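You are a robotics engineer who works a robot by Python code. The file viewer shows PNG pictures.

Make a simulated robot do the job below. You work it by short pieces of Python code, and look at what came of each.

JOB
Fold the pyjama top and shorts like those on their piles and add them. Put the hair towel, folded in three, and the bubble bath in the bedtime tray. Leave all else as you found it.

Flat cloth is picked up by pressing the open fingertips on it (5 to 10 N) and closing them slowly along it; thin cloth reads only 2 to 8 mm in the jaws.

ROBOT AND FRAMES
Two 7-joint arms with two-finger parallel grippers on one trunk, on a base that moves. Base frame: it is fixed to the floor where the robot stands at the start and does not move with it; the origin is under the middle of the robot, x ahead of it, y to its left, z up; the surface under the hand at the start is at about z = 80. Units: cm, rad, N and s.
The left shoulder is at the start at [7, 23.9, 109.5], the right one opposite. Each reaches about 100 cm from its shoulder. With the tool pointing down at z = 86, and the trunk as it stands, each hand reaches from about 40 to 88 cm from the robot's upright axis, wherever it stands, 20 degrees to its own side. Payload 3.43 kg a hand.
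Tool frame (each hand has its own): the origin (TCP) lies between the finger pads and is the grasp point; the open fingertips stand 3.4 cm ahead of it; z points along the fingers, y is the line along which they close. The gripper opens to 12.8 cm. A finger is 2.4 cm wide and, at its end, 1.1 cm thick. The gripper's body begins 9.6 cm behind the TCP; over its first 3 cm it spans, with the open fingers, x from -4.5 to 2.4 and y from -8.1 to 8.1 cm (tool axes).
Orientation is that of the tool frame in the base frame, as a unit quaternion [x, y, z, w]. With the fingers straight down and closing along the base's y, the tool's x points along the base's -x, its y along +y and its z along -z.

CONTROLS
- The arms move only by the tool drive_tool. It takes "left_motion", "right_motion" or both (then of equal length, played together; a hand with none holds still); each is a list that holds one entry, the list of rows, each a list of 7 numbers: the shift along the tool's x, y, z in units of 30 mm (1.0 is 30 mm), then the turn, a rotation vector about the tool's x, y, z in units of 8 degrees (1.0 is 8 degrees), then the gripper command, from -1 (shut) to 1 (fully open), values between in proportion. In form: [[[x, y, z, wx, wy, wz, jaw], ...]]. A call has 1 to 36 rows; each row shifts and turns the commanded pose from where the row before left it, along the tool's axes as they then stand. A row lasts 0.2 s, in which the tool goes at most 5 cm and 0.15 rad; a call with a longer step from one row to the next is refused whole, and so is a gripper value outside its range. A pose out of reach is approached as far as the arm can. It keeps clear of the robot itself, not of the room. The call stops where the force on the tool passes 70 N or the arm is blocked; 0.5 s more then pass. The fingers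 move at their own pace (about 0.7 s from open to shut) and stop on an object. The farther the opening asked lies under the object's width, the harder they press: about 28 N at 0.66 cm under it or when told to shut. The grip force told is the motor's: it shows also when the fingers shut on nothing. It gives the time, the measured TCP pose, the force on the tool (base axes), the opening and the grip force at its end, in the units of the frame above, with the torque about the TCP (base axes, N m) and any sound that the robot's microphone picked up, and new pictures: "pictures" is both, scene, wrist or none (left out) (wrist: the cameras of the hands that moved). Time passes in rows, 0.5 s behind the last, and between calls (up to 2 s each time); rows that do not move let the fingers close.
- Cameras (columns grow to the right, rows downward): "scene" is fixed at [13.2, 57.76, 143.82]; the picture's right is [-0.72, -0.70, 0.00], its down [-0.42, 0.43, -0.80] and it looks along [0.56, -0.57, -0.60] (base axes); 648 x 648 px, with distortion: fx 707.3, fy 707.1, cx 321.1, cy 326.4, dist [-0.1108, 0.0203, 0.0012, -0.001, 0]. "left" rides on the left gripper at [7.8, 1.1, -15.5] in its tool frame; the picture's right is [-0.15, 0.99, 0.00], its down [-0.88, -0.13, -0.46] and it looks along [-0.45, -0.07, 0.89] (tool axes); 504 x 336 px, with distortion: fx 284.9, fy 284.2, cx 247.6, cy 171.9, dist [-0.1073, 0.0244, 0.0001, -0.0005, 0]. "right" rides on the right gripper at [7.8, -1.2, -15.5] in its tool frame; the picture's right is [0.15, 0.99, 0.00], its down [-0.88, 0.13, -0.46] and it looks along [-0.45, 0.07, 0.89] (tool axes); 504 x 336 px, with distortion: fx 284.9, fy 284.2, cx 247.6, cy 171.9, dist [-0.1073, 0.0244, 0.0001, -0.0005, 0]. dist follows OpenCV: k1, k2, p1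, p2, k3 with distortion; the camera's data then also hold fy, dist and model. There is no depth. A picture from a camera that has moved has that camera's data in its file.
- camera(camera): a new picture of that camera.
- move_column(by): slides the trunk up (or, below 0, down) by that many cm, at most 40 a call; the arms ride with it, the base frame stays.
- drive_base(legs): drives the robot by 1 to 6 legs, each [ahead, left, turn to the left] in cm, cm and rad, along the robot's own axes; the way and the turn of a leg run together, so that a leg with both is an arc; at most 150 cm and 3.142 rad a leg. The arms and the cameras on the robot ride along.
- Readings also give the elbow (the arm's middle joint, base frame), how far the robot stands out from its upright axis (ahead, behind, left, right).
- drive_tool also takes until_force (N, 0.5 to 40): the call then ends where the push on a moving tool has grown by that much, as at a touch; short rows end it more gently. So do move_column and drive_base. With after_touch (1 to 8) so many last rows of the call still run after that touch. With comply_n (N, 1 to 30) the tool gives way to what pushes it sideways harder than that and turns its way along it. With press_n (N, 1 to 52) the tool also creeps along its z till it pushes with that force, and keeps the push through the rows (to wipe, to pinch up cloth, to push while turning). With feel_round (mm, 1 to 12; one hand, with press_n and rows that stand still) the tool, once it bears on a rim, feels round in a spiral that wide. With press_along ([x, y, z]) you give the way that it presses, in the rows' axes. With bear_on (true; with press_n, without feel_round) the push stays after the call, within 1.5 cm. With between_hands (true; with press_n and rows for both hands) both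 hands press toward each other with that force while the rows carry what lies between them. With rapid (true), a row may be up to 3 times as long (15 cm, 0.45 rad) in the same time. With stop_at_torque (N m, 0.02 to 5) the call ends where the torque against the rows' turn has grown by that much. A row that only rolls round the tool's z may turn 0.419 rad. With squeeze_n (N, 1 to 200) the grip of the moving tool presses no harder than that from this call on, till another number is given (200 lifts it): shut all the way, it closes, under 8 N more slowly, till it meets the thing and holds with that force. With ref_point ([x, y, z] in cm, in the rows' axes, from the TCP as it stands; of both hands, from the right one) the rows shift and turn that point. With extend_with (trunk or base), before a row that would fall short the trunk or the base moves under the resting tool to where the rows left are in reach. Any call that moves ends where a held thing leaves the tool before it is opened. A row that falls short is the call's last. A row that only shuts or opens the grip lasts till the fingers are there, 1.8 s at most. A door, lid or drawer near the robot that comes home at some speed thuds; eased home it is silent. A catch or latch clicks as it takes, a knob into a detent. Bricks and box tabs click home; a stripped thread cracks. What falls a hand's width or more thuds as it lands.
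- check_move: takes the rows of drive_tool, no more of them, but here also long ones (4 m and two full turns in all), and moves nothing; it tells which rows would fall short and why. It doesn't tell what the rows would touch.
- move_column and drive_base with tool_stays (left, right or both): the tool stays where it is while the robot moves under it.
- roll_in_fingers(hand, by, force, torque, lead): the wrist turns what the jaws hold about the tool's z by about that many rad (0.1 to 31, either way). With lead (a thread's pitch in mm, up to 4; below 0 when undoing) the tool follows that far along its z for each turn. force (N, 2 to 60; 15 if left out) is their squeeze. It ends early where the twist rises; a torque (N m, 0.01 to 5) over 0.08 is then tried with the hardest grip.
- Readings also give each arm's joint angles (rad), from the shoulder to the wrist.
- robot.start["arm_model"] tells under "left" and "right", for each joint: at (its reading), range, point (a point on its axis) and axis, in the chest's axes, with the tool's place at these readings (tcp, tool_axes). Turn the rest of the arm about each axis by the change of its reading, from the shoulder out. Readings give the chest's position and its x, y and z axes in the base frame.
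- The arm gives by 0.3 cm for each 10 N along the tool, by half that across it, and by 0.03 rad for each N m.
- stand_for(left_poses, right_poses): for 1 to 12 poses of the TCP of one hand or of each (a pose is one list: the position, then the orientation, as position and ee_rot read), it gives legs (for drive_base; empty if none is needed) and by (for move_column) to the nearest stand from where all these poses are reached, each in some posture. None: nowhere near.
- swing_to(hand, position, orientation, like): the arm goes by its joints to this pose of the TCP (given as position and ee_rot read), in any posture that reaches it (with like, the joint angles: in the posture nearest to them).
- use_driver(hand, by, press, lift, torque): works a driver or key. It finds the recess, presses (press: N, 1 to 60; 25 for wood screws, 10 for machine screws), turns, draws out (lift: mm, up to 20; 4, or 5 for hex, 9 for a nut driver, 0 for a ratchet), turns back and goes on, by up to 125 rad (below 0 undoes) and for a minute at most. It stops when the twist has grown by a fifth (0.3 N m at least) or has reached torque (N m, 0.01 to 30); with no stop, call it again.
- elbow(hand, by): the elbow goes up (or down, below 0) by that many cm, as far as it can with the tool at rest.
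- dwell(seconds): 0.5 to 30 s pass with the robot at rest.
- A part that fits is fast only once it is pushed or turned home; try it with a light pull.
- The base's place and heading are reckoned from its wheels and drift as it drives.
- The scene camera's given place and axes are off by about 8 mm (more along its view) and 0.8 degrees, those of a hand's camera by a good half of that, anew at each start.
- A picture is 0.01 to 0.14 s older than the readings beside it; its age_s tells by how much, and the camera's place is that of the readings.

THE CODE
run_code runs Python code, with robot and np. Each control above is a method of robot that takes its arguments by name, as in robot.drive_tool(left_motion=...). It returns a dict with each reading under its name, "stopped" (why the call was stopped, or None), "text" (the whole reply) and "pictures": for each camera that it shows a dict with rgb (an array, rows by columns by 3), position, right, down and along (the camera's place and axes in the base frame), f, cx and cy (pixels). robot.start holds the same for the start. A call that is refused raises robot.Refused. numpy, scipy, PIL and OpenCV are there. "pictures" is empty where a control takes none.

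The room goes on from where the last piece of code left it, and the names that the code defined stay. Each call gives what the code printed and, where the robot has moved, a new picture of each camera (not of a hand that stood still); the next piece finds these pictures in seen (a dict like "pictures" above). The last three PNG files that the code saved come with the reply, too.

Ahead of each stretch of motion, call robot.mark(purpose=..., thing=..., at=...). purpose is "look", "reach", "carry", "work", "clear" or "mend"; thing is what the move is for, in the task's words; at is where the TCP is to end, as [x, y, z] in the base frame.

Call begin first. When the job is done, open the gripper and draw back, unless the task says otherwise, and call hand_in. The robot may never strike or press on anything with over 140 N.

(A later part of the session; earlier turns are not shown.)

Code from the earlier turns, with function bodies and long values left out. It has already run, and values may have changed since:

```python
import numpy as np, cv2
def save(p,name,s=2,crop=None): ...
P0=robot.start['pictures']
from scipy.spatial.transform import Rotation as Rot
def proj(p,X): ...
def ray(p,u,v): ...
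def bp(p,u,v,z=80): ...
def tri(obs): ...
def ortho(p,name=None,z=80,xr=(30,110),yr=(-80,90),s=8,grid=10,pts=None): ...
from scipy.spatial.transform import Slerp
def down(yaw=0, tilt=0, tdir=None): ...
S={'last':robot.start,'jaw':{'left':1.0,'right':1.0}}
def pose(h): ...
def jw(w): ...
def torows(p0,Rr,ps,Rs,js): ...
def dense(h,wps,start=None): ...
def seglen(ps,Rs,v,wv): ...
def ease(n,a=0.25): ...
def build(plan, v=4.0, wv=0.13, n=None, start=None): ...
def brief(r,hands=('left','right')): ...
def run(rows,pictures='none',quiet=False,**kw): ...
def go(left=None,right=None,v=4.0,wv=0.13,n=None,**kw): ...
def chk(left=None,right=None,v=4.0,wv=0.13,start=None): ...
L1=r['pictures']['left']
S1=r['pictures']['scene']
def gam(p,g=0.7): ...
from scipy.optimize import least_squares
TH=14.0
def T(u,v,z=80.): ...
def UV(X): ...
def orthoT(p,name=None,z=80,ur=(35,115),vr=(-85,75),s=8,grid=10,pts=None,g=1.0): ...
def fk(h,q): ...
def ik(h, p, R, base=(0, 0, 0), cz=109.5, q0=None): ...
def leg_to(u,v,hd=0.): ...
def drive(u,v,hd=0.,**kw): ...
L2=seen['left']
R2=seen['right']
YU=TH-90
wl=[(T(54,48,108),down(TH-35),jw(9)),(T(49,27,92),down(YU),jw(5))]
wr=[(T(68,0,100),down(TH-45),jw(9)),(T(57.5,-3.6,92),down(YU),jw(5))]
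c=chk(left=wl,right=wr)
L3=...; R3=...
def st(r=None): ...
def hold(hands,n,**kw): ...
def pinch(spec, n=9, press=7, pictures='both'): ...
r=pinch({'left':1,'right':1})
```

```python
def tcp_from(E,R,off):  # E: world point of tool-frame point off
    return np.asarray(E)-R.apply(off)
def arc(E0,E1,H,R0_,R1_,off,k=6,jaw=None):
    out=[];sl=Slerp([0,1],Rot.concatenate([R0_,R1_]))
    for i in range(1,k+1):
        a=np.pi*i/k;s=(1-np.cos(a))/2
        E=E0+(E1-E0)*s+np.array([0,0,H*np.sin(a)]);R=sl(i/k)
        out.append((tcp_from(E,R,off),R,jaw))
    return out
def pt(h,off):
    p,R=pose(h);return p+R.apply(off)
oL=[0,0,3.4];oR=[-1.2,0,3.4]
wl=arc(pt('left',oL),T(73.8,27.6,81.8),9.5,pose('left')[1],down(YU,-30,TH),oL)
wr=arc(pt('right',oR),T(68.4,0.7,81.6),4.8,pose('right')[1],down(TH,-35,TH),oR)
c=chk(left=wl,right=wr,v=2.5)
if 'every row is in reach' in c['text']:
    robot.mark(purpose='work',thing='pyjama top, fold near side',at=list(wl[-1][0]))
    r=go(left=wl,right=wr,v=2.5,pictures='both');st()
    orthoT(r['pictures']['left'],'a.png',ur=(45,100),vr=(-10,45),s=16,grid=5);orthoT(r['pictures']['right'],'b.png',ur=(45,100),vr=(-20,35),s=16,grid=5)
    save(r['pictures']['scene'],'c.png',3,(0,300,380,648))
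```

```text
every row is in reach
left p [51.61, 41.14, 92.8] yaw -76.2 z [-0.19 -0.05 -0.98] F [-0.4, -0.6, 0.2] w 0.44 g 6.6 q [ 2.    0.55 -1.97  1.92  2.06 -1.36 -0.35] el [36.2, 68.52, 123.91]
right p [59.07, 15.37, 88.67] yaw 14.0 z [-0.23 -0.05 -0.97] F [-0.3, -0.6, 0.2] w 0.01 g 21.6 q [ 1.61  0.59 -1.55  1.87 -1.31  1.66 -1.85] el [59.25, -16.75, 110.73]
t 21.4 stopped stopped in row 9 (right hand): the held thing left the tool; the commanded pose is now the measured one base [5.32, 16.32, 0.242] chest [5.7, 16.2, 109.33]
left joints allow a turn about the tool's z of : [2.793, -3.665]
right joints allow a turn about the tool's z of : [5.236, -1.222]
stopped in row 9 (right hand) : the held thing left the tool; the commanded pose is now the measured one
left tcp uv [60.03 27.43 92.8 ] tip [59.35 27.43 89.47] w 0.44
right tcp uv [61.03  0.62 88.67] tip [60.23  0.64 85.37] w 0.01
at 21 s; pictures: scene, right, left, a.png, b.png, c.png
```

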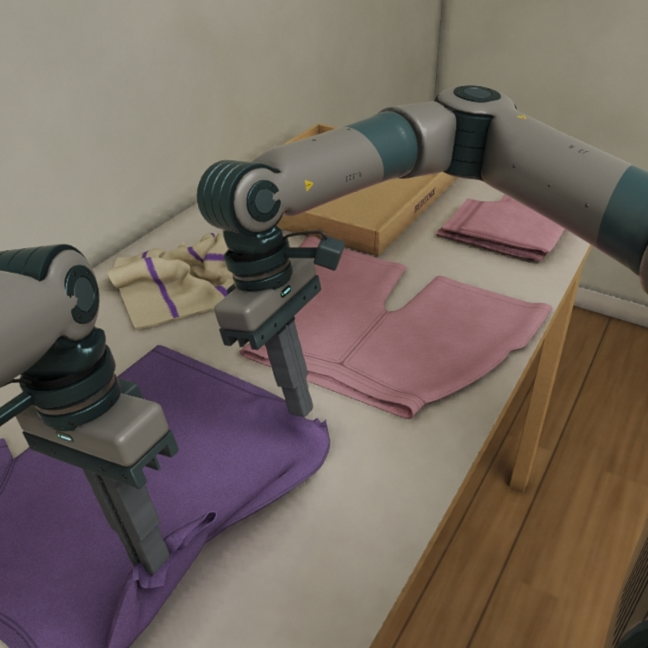

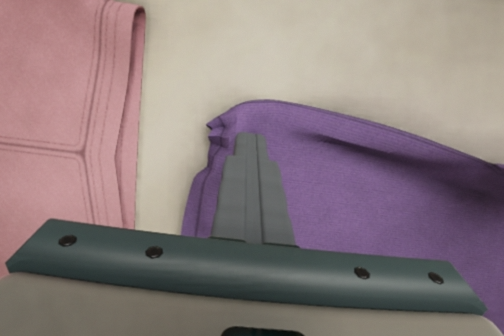

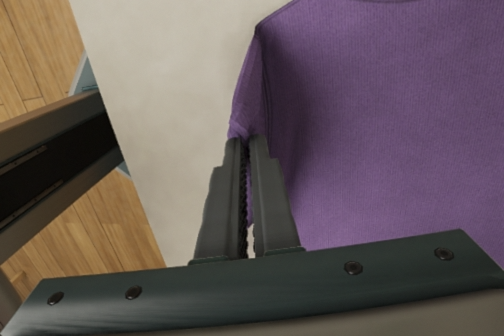

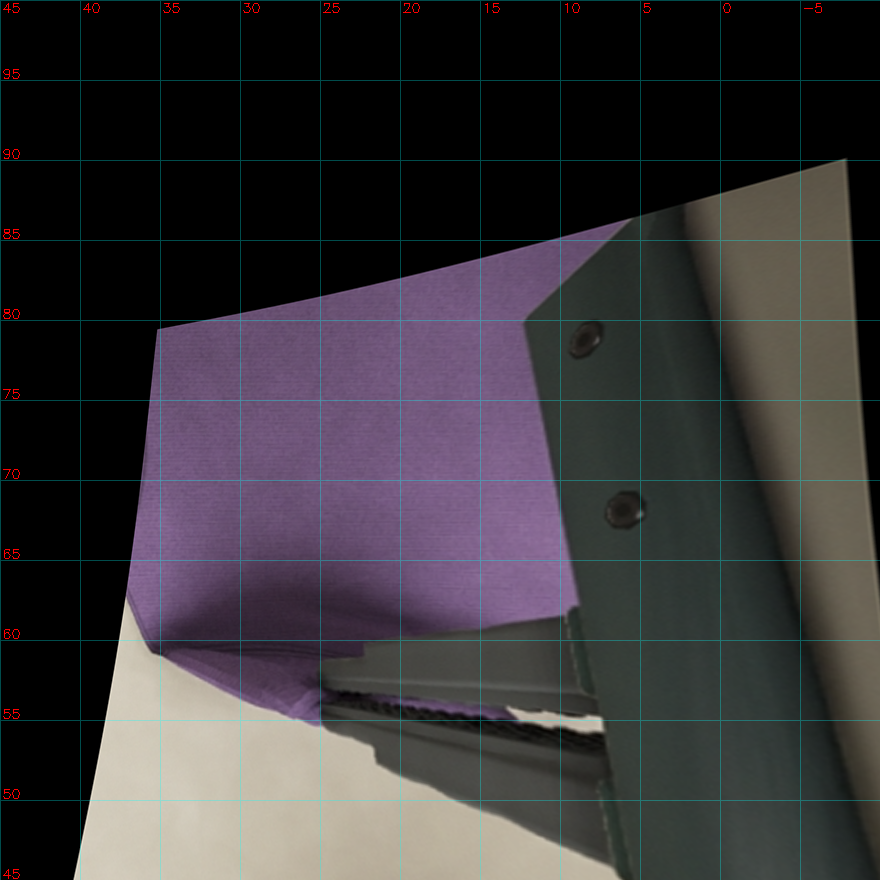

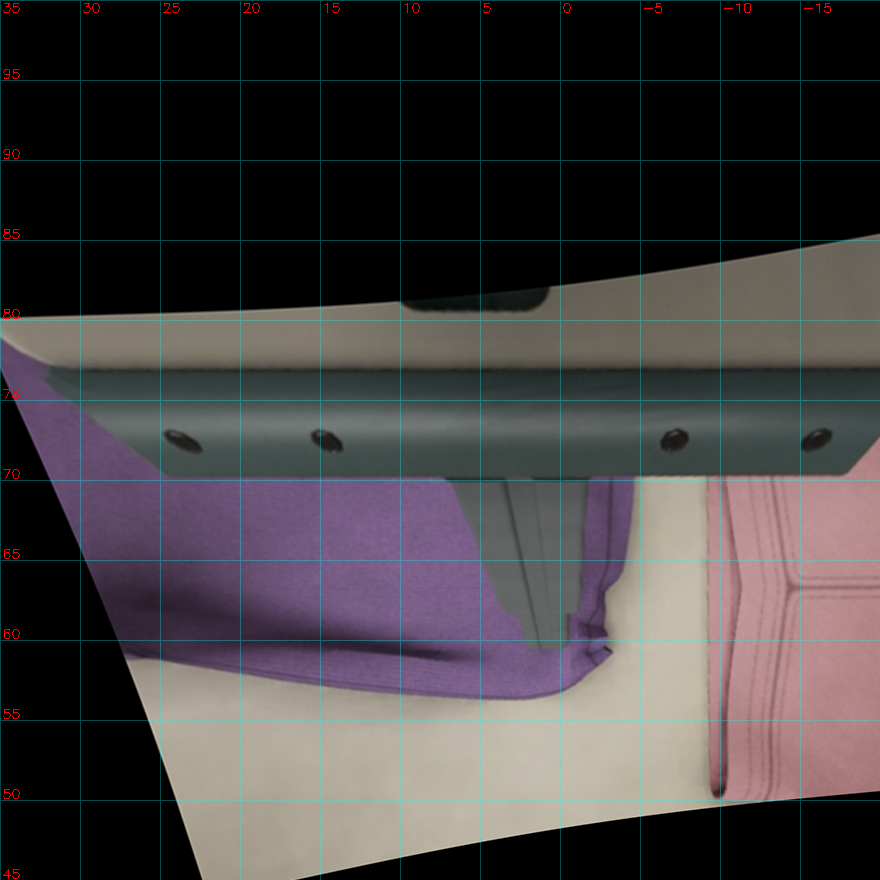

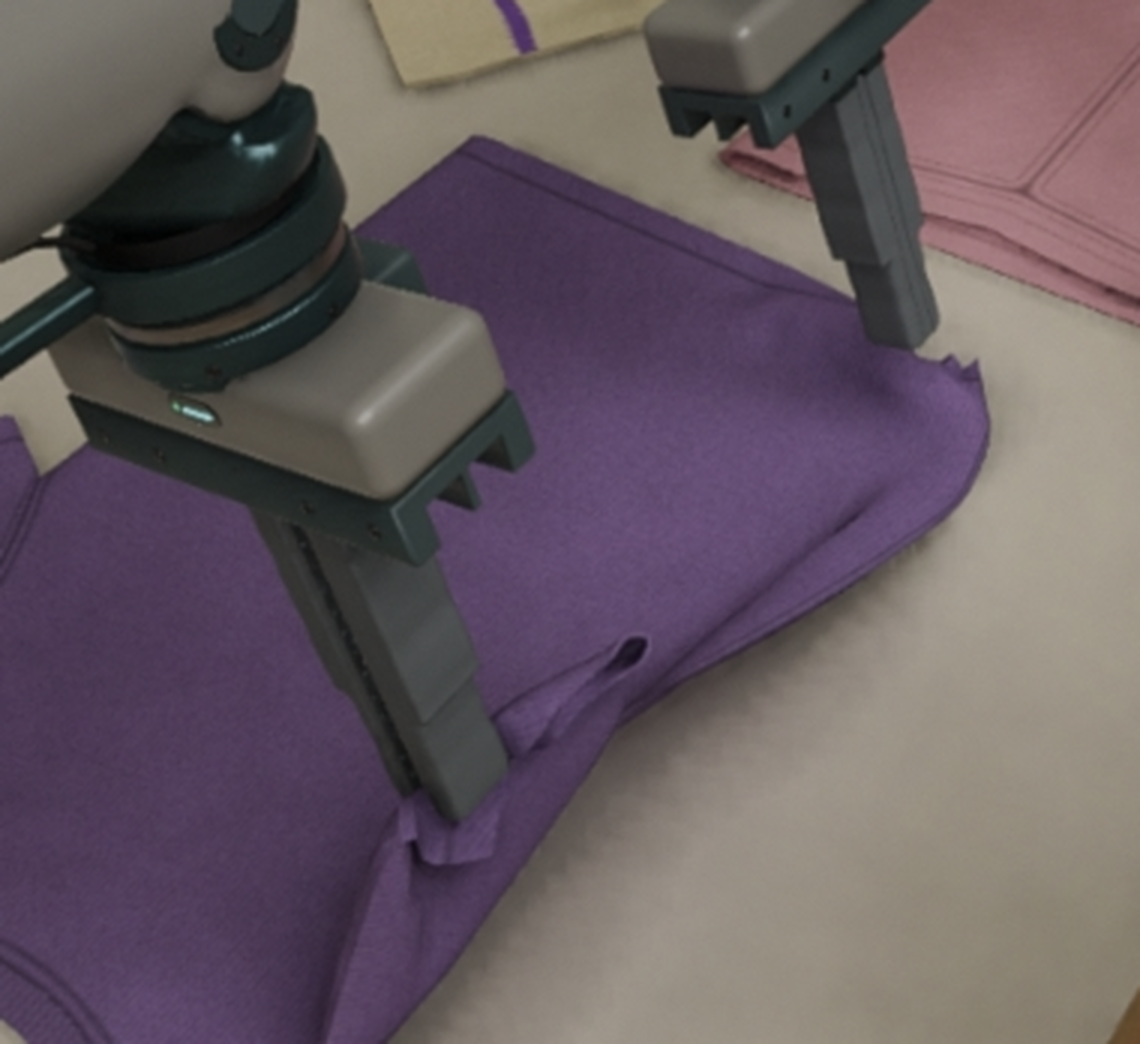

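```python
a=robot.camera(camera='right');b=robot.camera(camera='scene')
R4=a['pictures']['right'];S4=b['pictures']['scene']
save(gam(R4),'a.png',7,(170,70,330,220));save(gam(S4),'b.png',8,(240,370,370,510))
print(tri([(R4,207,125),(S4,325.5,420)]),UV(tri([(R4,207,125),(S4,325.5,420)])[0]))
```

```text
(array([58.30112394, 11.13894339, 80.30645819]), [0.3197455222531313, 0.31974552225312525]) [59.26 -3.3  80.31]
at 22 s; pictures: a.png, b.png
```

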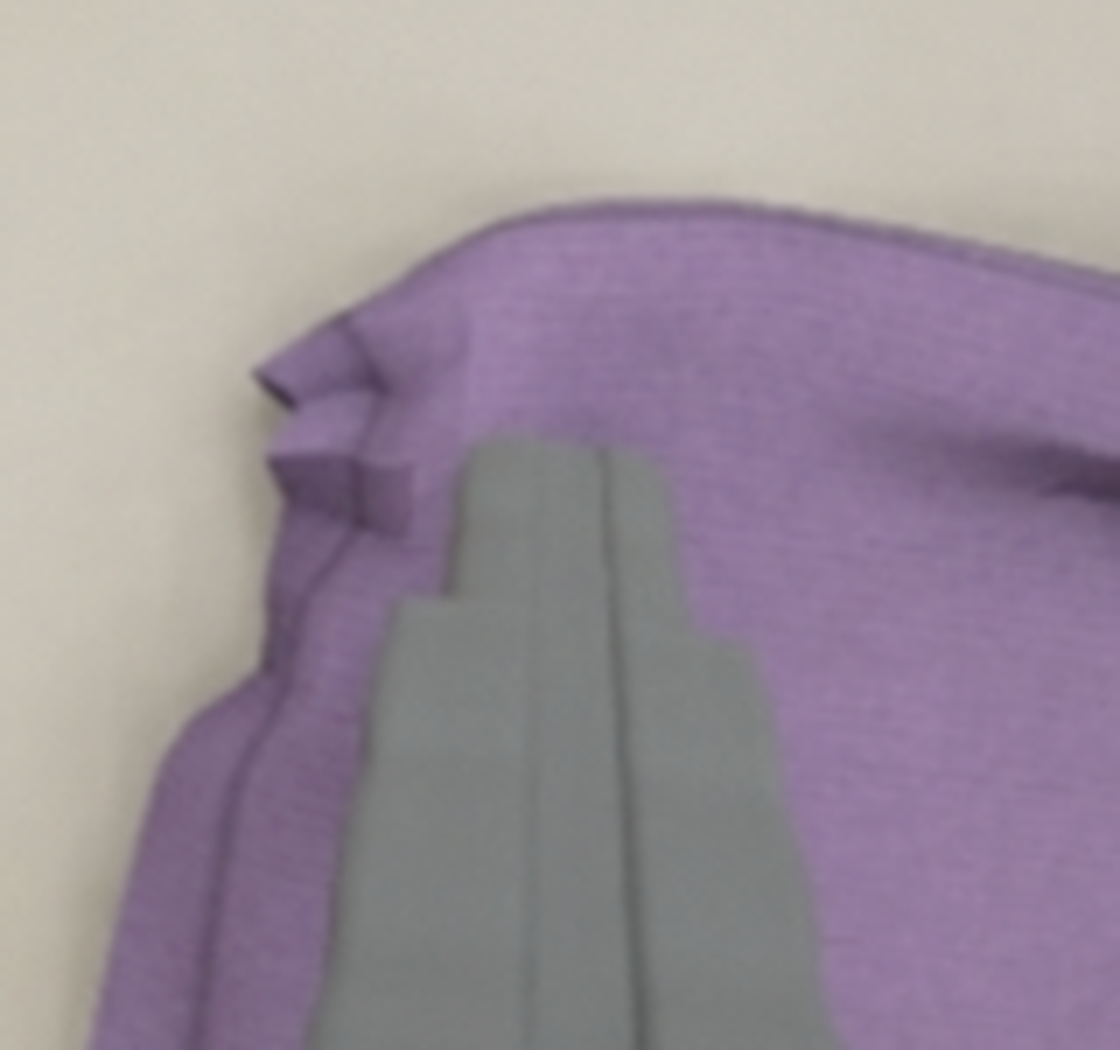

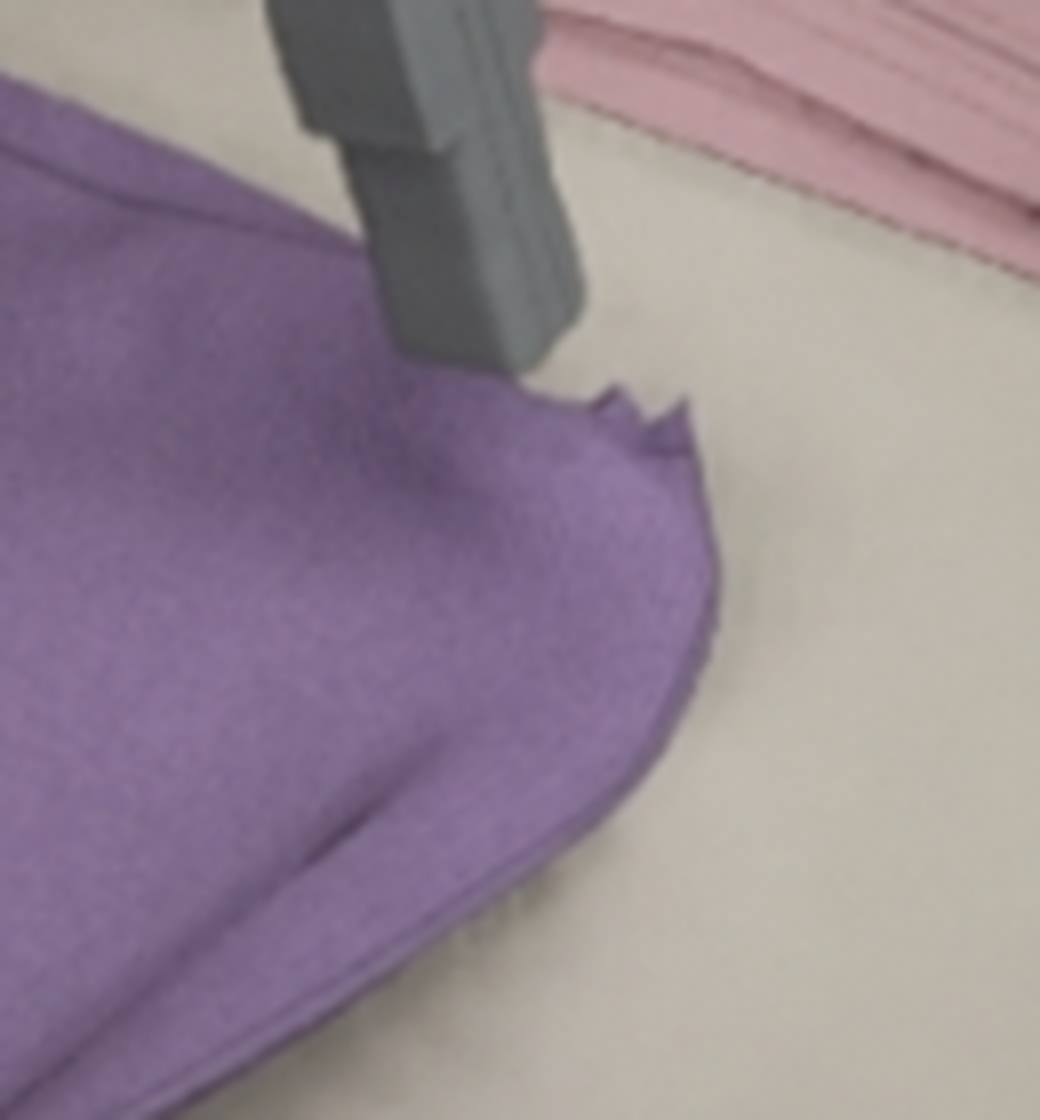

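```python
CAL={'scene':np.zeros(6),'left':np.zeros(6),'right':np.zeros(6)}
def corr(p,k,c=None,drift=None):
    c=CAL[k] if c is None else c
    M=np.stack([p['right'],p['down'],p['along']],1).astype(float);U_,_,V_=np.linalg.svd(M);M=U_@V_
    pos=p['position']+M@c[3:];M=M@cv2.Rodrigues(np.radians(c[:3]))[0]
    if drift is not None:
        Rz=Rot.from_euler('z',drift[2],degrees=True).as_matrix();o=np.array([5.3,16.3,0]);pos=Rz@(pos-o)+o+[drift[0],drift[1],0];M=Rz@M
    q=dict(p);q.update(position=pos,right=M[:,0],down=M[:,1],along=M[:,2]);return q
def sc(d,s): return {k:((v[0]+.5)/s-.5,(v[1]+.5)/s-.5) for k,v in d.items()}
OB=[(P0['scene'],'scene',0,sc({'hn':(705,850),'hf':(303,688),'cr':(778,622),'ju':(684,726),'so':(622,473),'i1':(811,535),'i2':(876,552)},2)),
(S1,'scene',0,{'an':(231,583),'sl':(269,585),'af':(9,457)}),
(P0['left'],'left',0,sc({'hn':(116,242),'hf':(403,643),'ju':(75,403),'an':(524,29),'af':(734,538),'ft':(868,600),'c1':(938,107),'c2':(974,290)},2.5)),
(L1,'left',0,sc({'hf':(66,531),'an':(195,151),'sl':(161,102),'nt':(257,2),'c1':(461,270),'c2':(482,394),'ft':(410,589)},2.5)),
(P0['right'],'right',0,sc({'cr':(549,180),'ju':(826,152),'i2':(308,158),'i1':(333,257),'so':(405,535)},2.5)),
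(R2,'right',1,{'hf':(177,148),'c2':(477,121)}),(R3,'right',1,{'hn':(235,128),'ju':(288,212)}),(L3,'left',1,{'nt':(224,103)}),(L2,'left',1,{'c1':(43,99),'c2':(50,150),'ft':(22,217)})]
names=sorted({k for o in OB for k in o[3]});X0={}
for p,k,d,o in OB:
    for n_,uv in o.items(): X0.setdefault(n_,bp(p,*uv,80.3))
def res(x):
    c={'scene':x[:6],'left':x[6:12],'right':x[12:18]};dr=x[18:21];X=x[21:].reshape(-1,3);e=[]
    for p,k,d,o in OB:
        q=corr(p,k,c[k],dr if d else None)
        for n_,uv in o.items(): e+=list((proj(q,X[names.index(n_)])-uv)/0.8)
    e+=list(x[:6]/.6)+list(x[6:18]/.35)+list(dr/[.4,.4,.3])
    e+=[(X[i,2]-80.4)/(0.3 if n_ in('cr','ju','so','i1','i2') else .12) for i,n_ in enumerate(names)]
    return np.array(e)
s=least_squares(res,np.concatenate([np.zeros(21)]+[X0[n_] for n_ in names]),loss='soft_l1')
print(np.round(s.x[:21],2),np.sqrt(np.mean(s.fun**2)))
for i,n_ in enumerate(names): print(n_,UV(s.x[21+3*i:24+3*i]))
CAL={'scene':s.x[:6],'left':s.x[6:12],'right':s.x[12:18]};DR=s.x[18:21]
def C(p,k): return corr(p,k)
# edge of the near side in both pictures
eR=[(170+x/7,70+y/7) for x,y in [(255,373),(400,280),(520,215),(650,200),(800,210),(1100,270)]]+[(400,133),(450,149),(495,165)]
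eS=np.array([(240+x/8,370+y/8) for x,y in [(688,400),(700,470),(720,570),(705,670),(660,760),(560,860),(400,970),(160,1120)]]+[(230,526),(207,541)])
eS=np.concatenate([np.linspace(eS[i],eS[i+1],20) for i in range(len(eS)-1)])
Rc=corr(R4,'right',drift=DR);Sc=C(S4,'scene')
for u,v in eR:
    b=min((tri([(Rc,u,v),(Sc,*q)]) for q in eS),key=lambda t:t[1][0]);print(UV(b[0]),round(b[1][0],2))
```

```text
[ 0.05 -0.29  0.13  0.16 -0.46  1.86 -0.22  0.61  0.15 -0.18 -0.07 -0.22
 -0.15 -0.03  0.17  0.15  0.04 -0.11 -0.18 -0.34 -0.15] 0.6639711011458016
af [89.59 20.9  80.39]
an [56.24 20.91 80.4 ]
c1 [67.49 39.56 80.4 ]
c2 [78.39 39.51 80.39]
cr [ 63.38 -29.46  80.36]
ft [98.93 28.41 80.34]
hf [89.31 -5.05 80.41]
hn [56.42 -5.31 80.34]
i1 [ 66.25 -42.22  80.35]
i2 [ 60.68 -42.19  80.46]
ju [ 63.48 -14.67  80.53]
nt [46.99 28.39 80.41]
sl [52.73 19.18 80.43]
so [ 85.13 -42.54  80.67]
[59.17 -3.48 80.28] 0.0
[57.82 -1.85 79.41] 0.0
[56.89 -0.44 81.39] 0.08
[56.41  1.07 80.78] 0.0
[56.25  2.94 80.56] 0.02
[56.48  6.62 81.25] 0.02
[57.49 12.71 82.84] 0.03
[58.08 16.6  84.27] 0.02
[58.73 20.35 85.25] 0.02
at 22 s; pictures: none, as the robot has not moved
```

```python
robot.mark(purpose='mend',thing='pyjama top, near hem edge',at=list(T(57.6,0.8,83.6)))
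r=go(right=[(T(58,0.8,88),down(YU+10),jw(4.8)),(T(57.6,0.8,84.3),down(YU),jw(4.8))],wv=0.14,quiet=True)
r=hold(['right'],5,press_n=7,pictures='both');st()
save(gam(r['pictures']['right']),'a.png',5,(140,50,380,250))
```

```text
right p [55.77, 14.66, 83.78] yaw -76.0 z [ 0.01 -0.   -1.  ] F [-0.2, -0.5, 7.7] w 4.84 g 0.1 q [ 1.62  0.63 -1.69  2.17 -1.6   1.48 -0.04] el [58.35, -19.02, 110.75]
t 26.7 stopped None base [5.32, 16.32, 0.242] chest [5.71, 16.17, 109.41]
left_mean force : [-0.01, -0.15, -0.01]
right_mean force : [-0.09, -0.58, 4.54]
right joints allow a turn about the tool's z of : [2.967, -2.793]
left tcp uv [60.05 27.54 92.54] tip [59.37 27.54 89.21] w 0.43
right tcp uv [57.66  0.73 83.78] tip [57.69  0.71 80.38] w 4.84
at 27 s; pictures: scene, right, a.png
```

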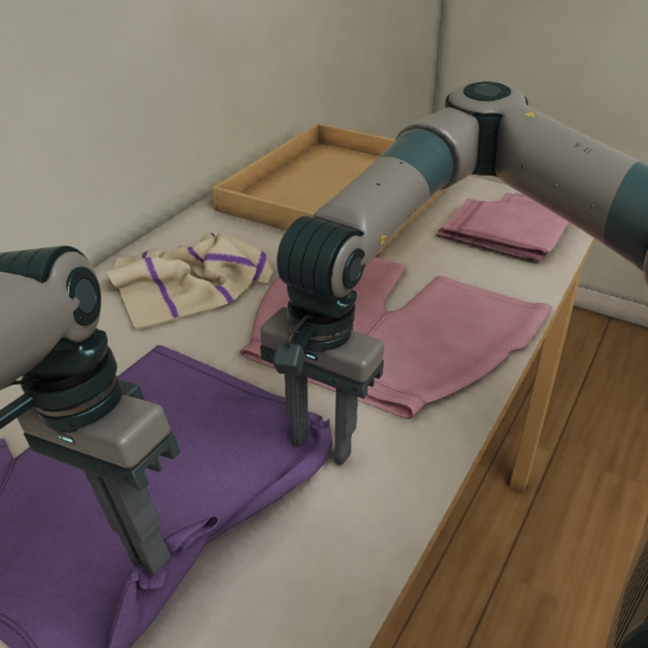

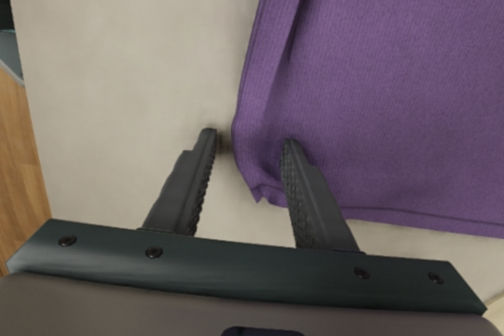

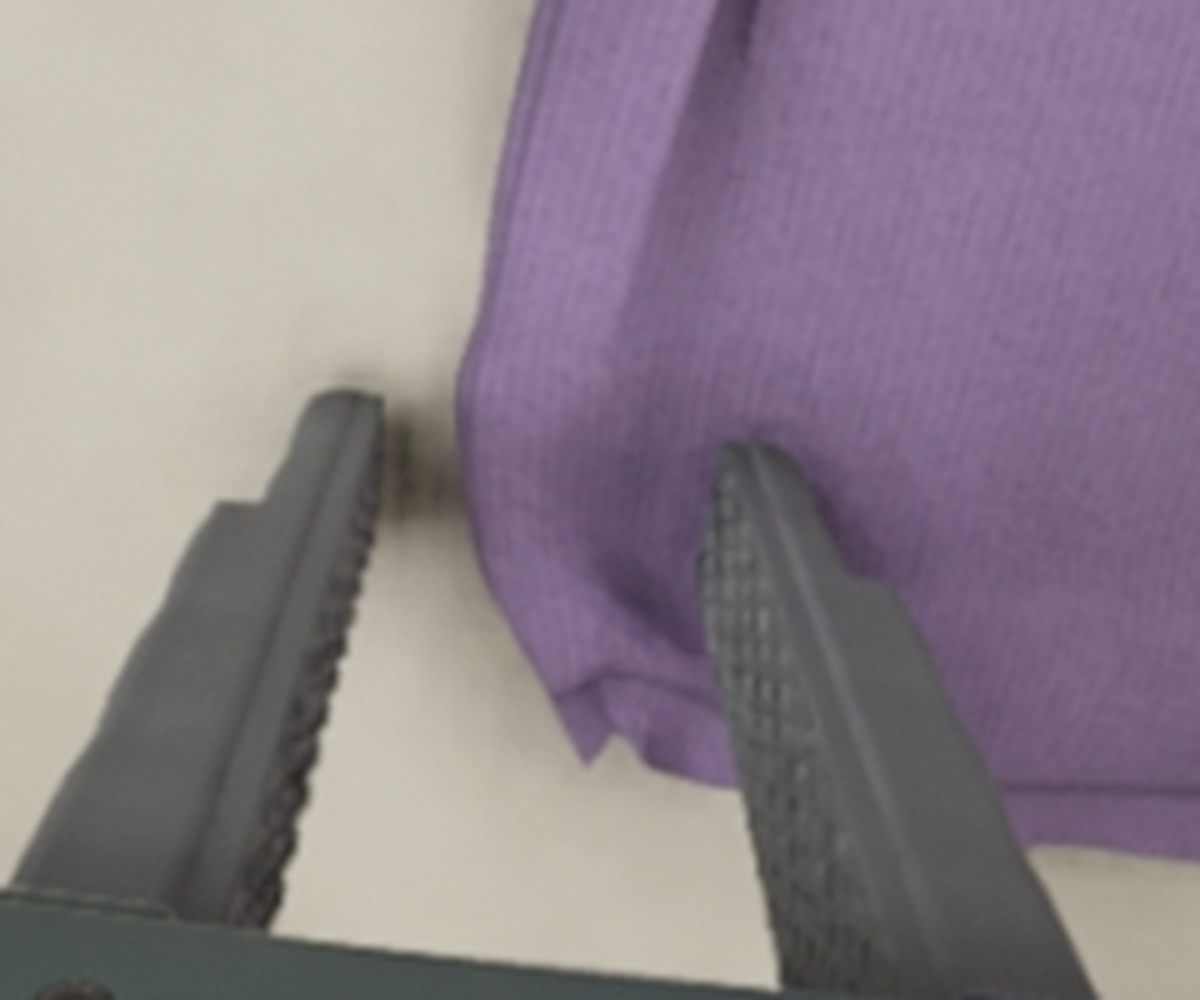

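```python
r=pinch({'right':1},n=8)
save(gam(r['pictures']['right']),'a.png',5,(140,50,380,250));save(gam(r['pictures']['scene']),'b.png',5,(160,360,380,560))
```

```text
right p [57.5, 15.16, 83.69] yaw -75.6 z [-0.01 -0.01 -1.  ] F [-11.5, -0.7, 7.3] w 0.63 g 6.8 q [ 1.62  0.62 -1.68  2.09 -1.58  1.48 -0.11] el [58.75, -18.1, 110.64]
t 28.9 stopped None base [5.31, 16.32, 0.242] chest [5.63, 16.15, 109.46]
left_mean force : [-0.12, -0.55, -0.13]
right_mean force : [-11.18, -0.99, 6.92]
right joints allow a turn about the tool's z of : [3.142, -2.793]
left tcp uv [60.   27.52 92.63] tip [59.32 27.52 89.3 ] w 0.43
right tcp uv [59.46  0.8  83.69] tip [59.43  0.77 80.29] w 0.63
at 29 s; pictures: scene, right, a.png, b.png
```

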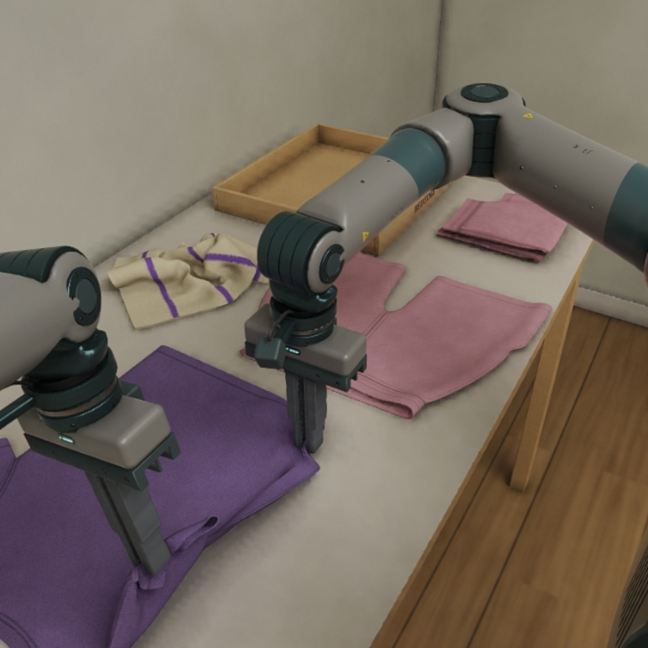

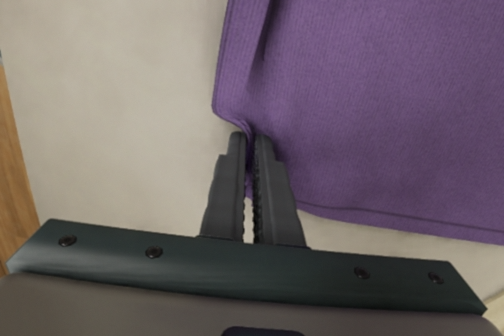

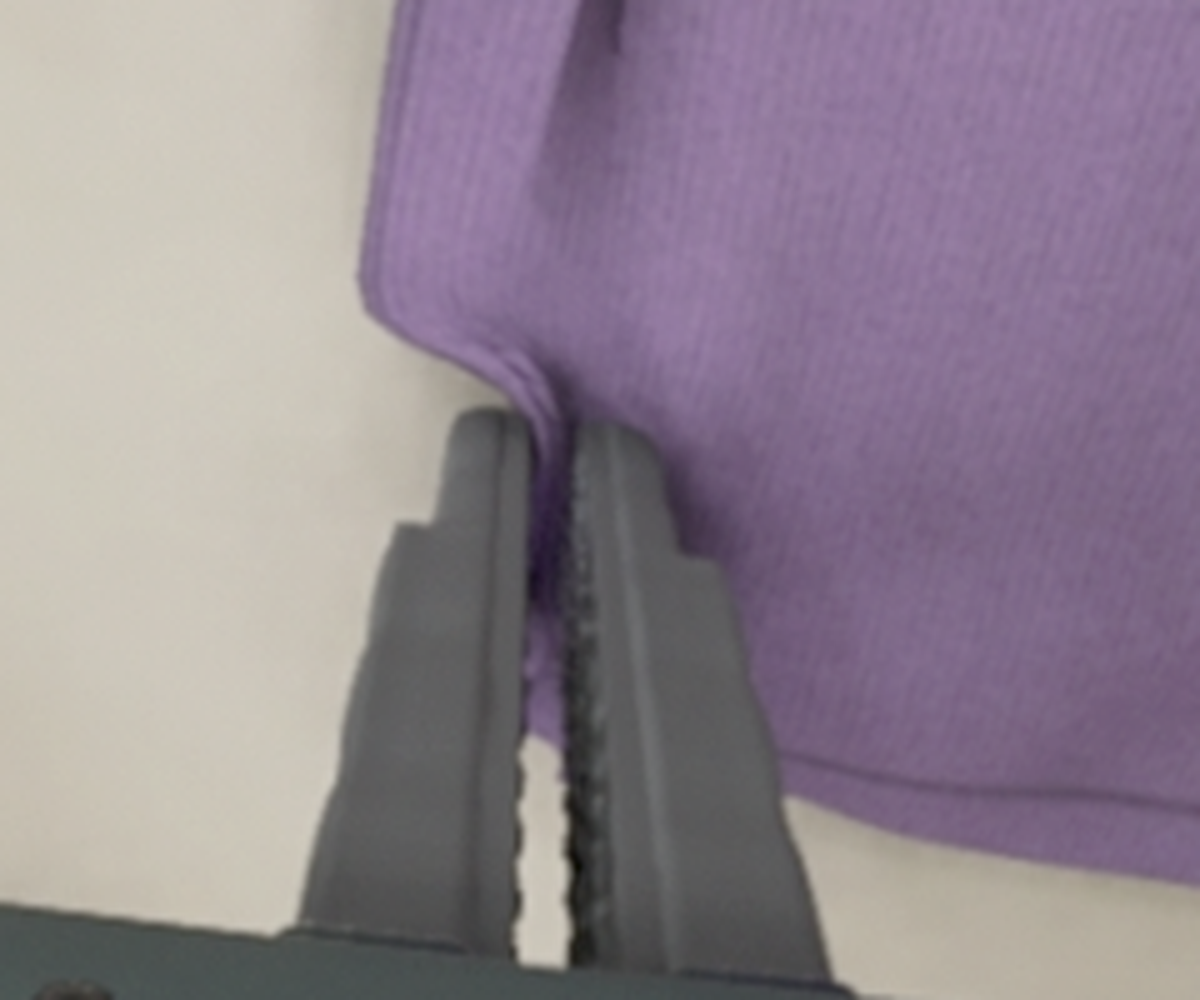

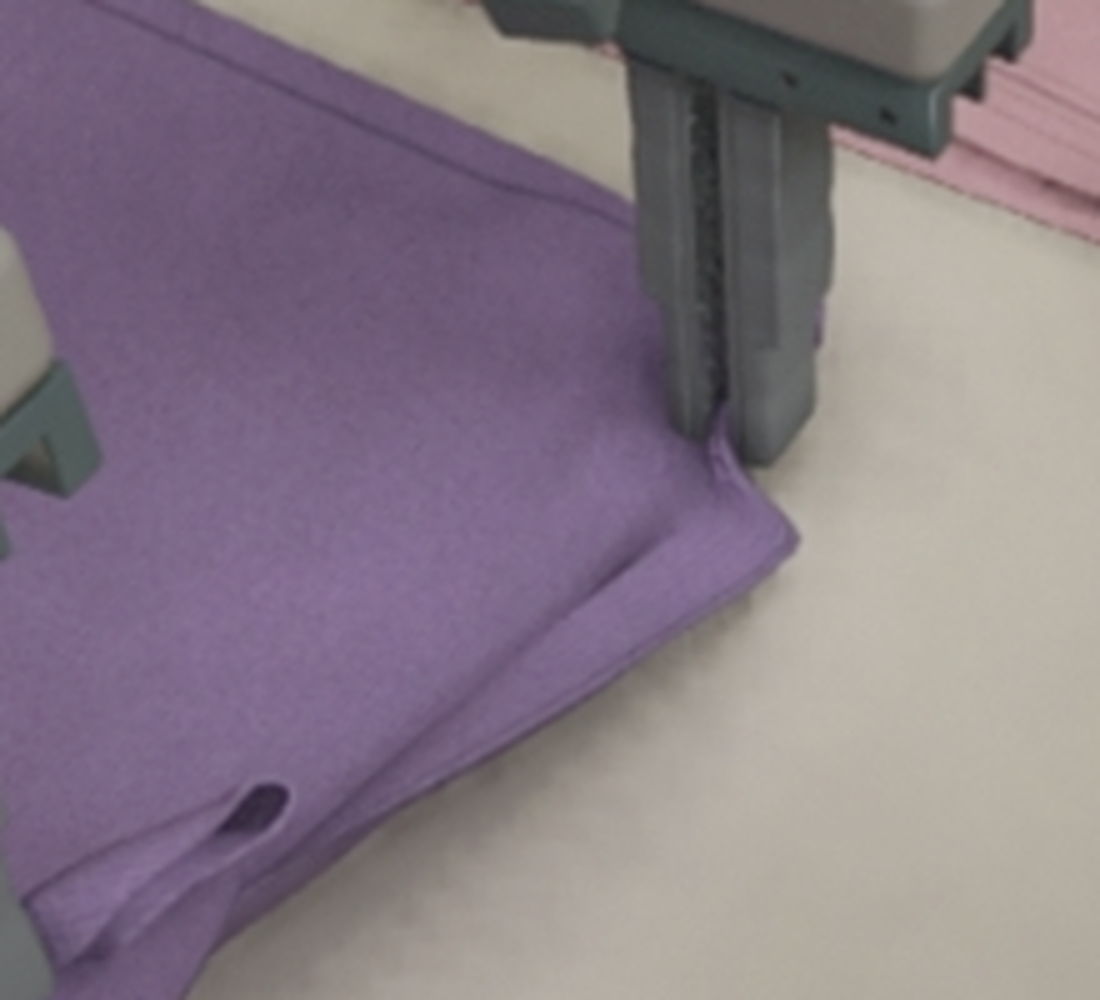

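```python
o=[0,0,3.4]
def W(u,v,z,R,j=None,off=o): return (tcp_from(T(u,v,z),R,off),R,j)
wl=[W(60.5,27.6,89.8,down(YU,-13,TH)),W(64.5,27.6,90.2,down(YU,-17,TH)),W(69.5,27.6,88.3,down(YU,-23,TH)),W(72.8,27.6,85,down(YU,-27,TH)),W(73.8,27.6,82,down(YU,-30,TH))]
wr=[W(59.9,.7,82.6,down(YU,-5,TH)),W(62,.6,84.4,down(YU,-13,TH)),W(64.8,.6,84.4,down(YU,-23,TH)),W(66.8,.6,83.2,down(YU,-31,TH)),W(67.6,.6,81.9,down(YU,-36,TH))]
c=chk(left=wl,right=wr,v=2,wv=.08)
if 'every row is in reach' in c['text']:
    robot.mark(purpose='work',thing='pyjama top, fold near side',at=list(wl[-1][0]))
    r=go(left=wl,right=wr,v=2,wv=.08,pictures='both');st()
    orthoT(C(r['pictures']['left'],'left'),'a.png',z=80.6,ur=(45,100),vr=(-10,45),s=16,grid=5,g=.7);orthoT(C(r['pictures']['right'],'right'),'b.png',z=80.6,ur=(45,100),vr=(-20,35),s=16,grid=5,g=.7)
    save(gam(r['pictures']['scene']),'c.png',3,(0,300,380,648))
```

```text
every row is in reach
left p [66.72, 45.21, 84.87] yaw -76.0 z [-0.48 -0.13 -0.87] F [-0.7, -2.9, 0.8] w 0.43 g 6.6 q [ 1.68  0.22 -1.98  0.92  2.2  -1.75 -0.95] el [46.13, 57.39, 112.68]
right p [67.33, 17.33, 84.44] yaw -75.7 z [-0.58 -0.13 -0.8 ] F [-16.0, -0.5, -1.6] w 0.3 g 28.7 q [ 1.57  0.34 -1.74  1.13 -1.04  1.86 -0.75] el [60.73, -6.55, 108.35]
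t 32.1 stopped None base [5.32, 16.32, 0.242] chest [5.72, 16.21, 109.48]
left joints allow a turn about the tool's z of : [2.094, -4.189]
right joints allow a turn about the tool's z of : [4.014, -2.269]
left tcp uv [75.68 27.73 84.87] tip [73.98 27.71 81.92] w 0.43
right tcp uv [69.52  0.53 84.44] tip [67.5   0.56 81.7 ] w 0.3
at 32 s; pictures: scene, right, left, a.png, b.png, c.png
```

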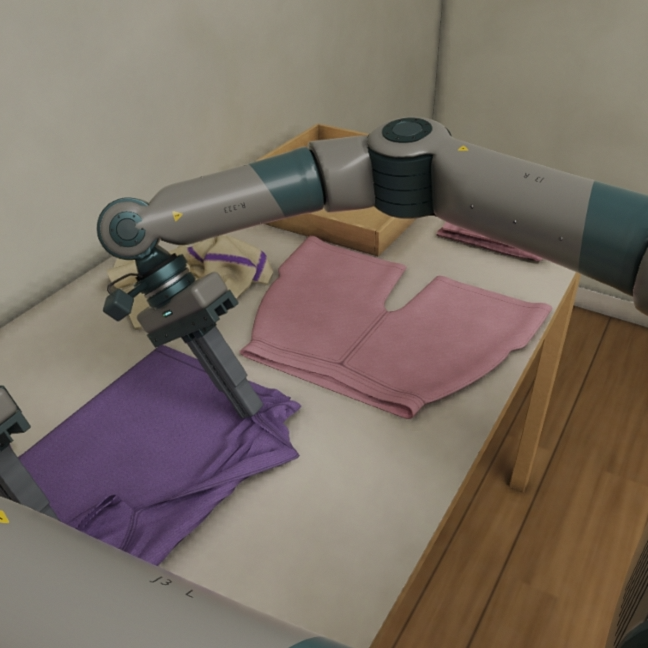

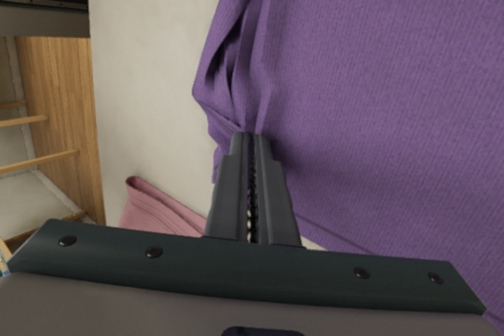

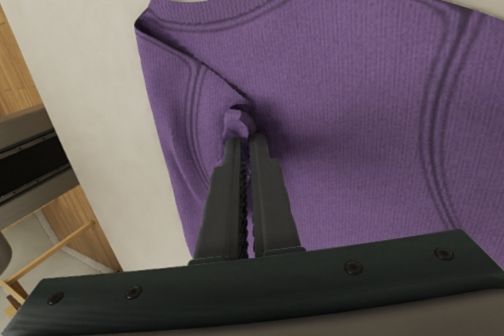

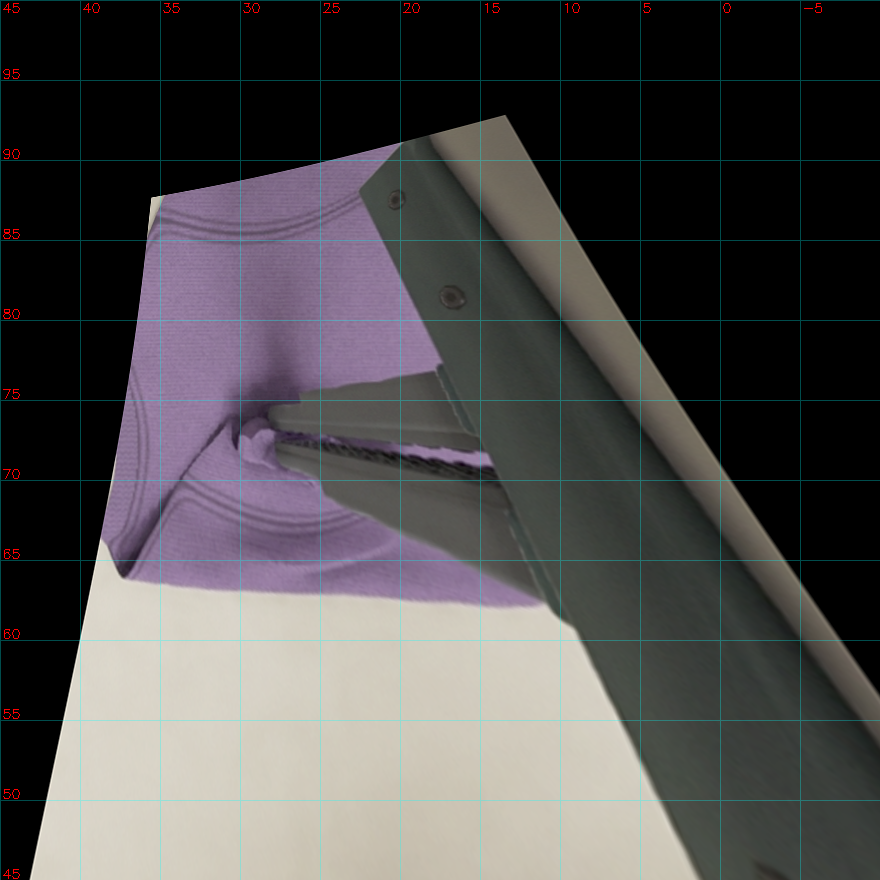

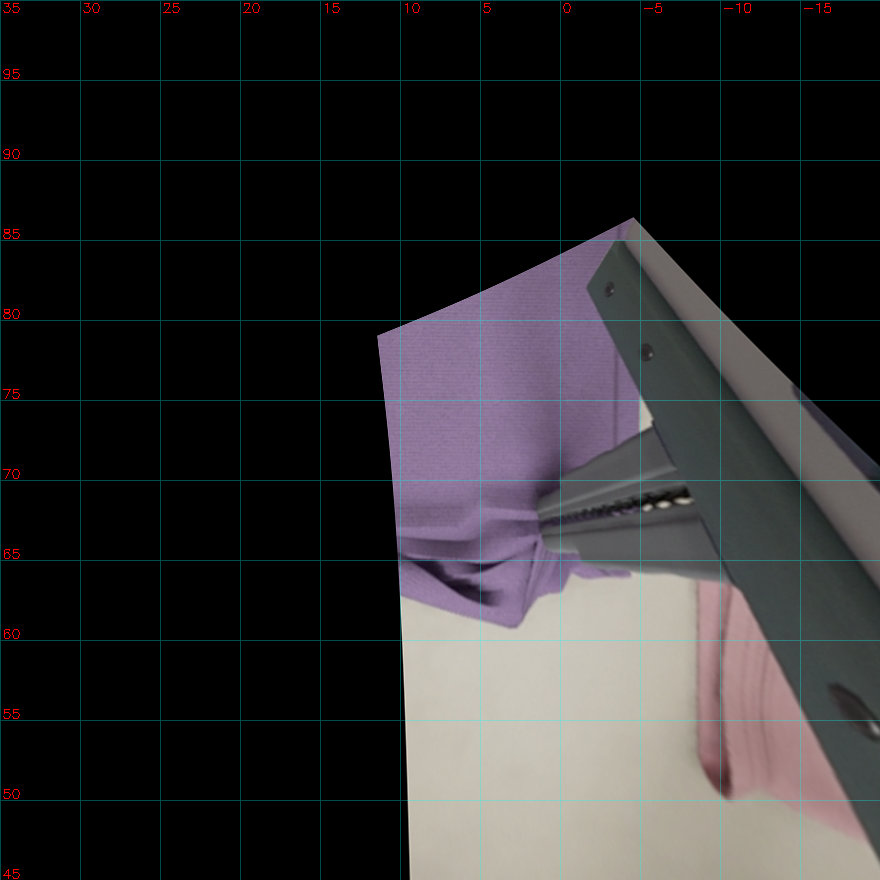

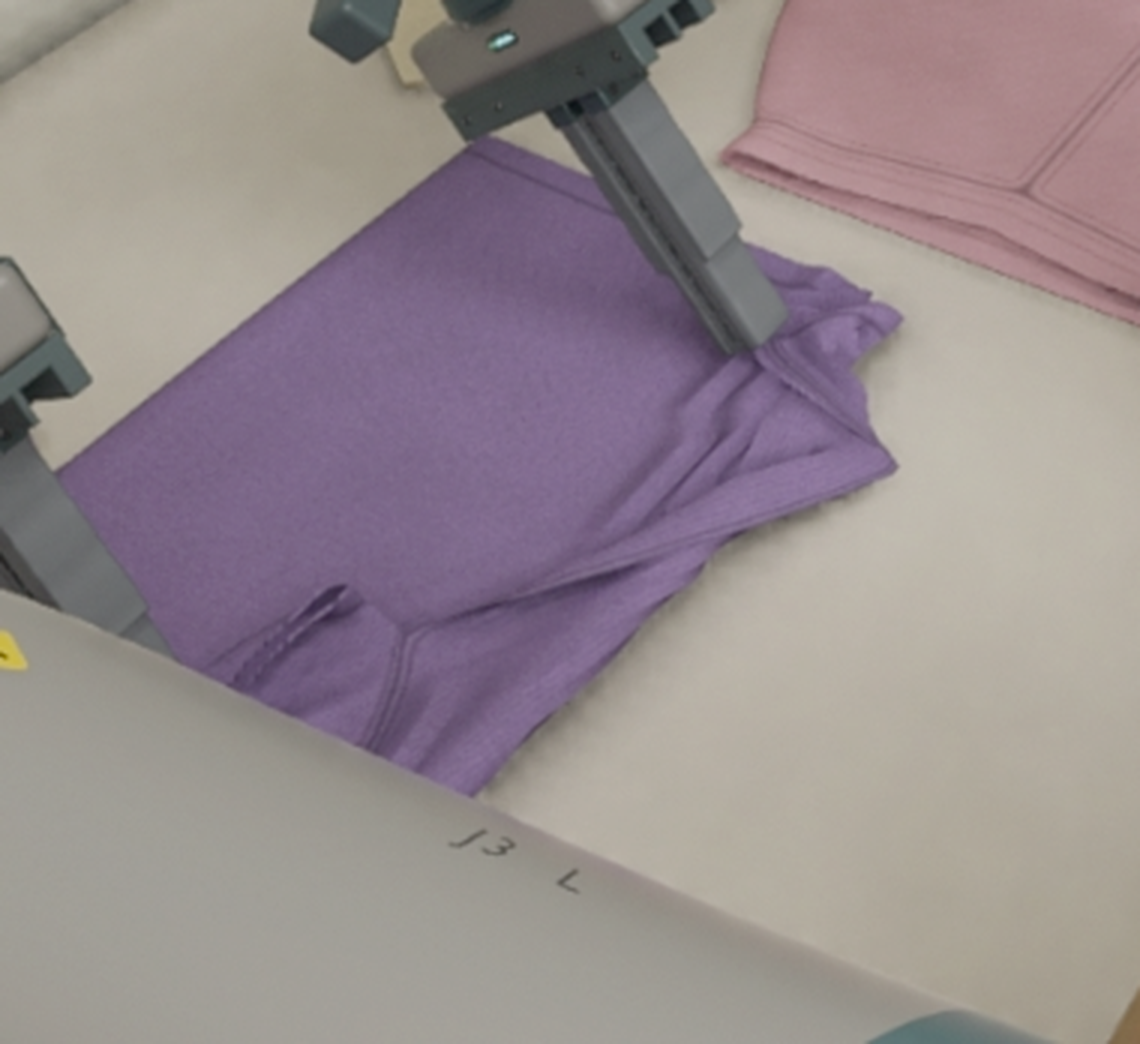

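```python
robot.mark(purpose='mend',thing='pyjama top, near hem corner',at=list(T(66,-1,90)))
r=go(right=[W(68.2,.6,82.1,down(YU,-36,TH),jw(1.8))],n=4,quiet=True)
r=go(right=[W(70.5,.4,83.5,down(YU,-28,TH),jw(2.5)),W(67,-2,88,down(YU,0,TH),jw(3.5))],v=3,pictures='both');st()
R5=r['pictures']['right'];S5=r['pictures']['scene']
orthoT(C(R5,'right'),'b.png',z=80.8,ur=(55,80),vr=(-12,18),s=35,grid=5,g=.7)
save(gam(S5),'c.png',6,(130,370,330,560))
```

```text
right p [65.22, 14.17, 91.38] yaw -76.0 z [ 0.  0. -1.] F [0.3, 0.2, 1.0] w 3.48 g 0.2 q [ 1.82  0.63 -1.76  1.87 -1.4   1.47 -0.36] el [57.87, -19.01, 117.74]
t 35.4 stopped None base [5.32, 16.33, 0.242] chest [5.85, 16.24, 109.5]
right joints allow a turn about the tool's z of : [3.665, -2.618]
left tcp uv [75.69 27.68 84.96] tip [73.99 27.66 82.01] w 0.43
right tcp uv [66.71 -2.03 91.38] tip [66.72 -2.03 87.98] w 3.48
at 35 s; pictures: scene, right, b.png, c.png
```

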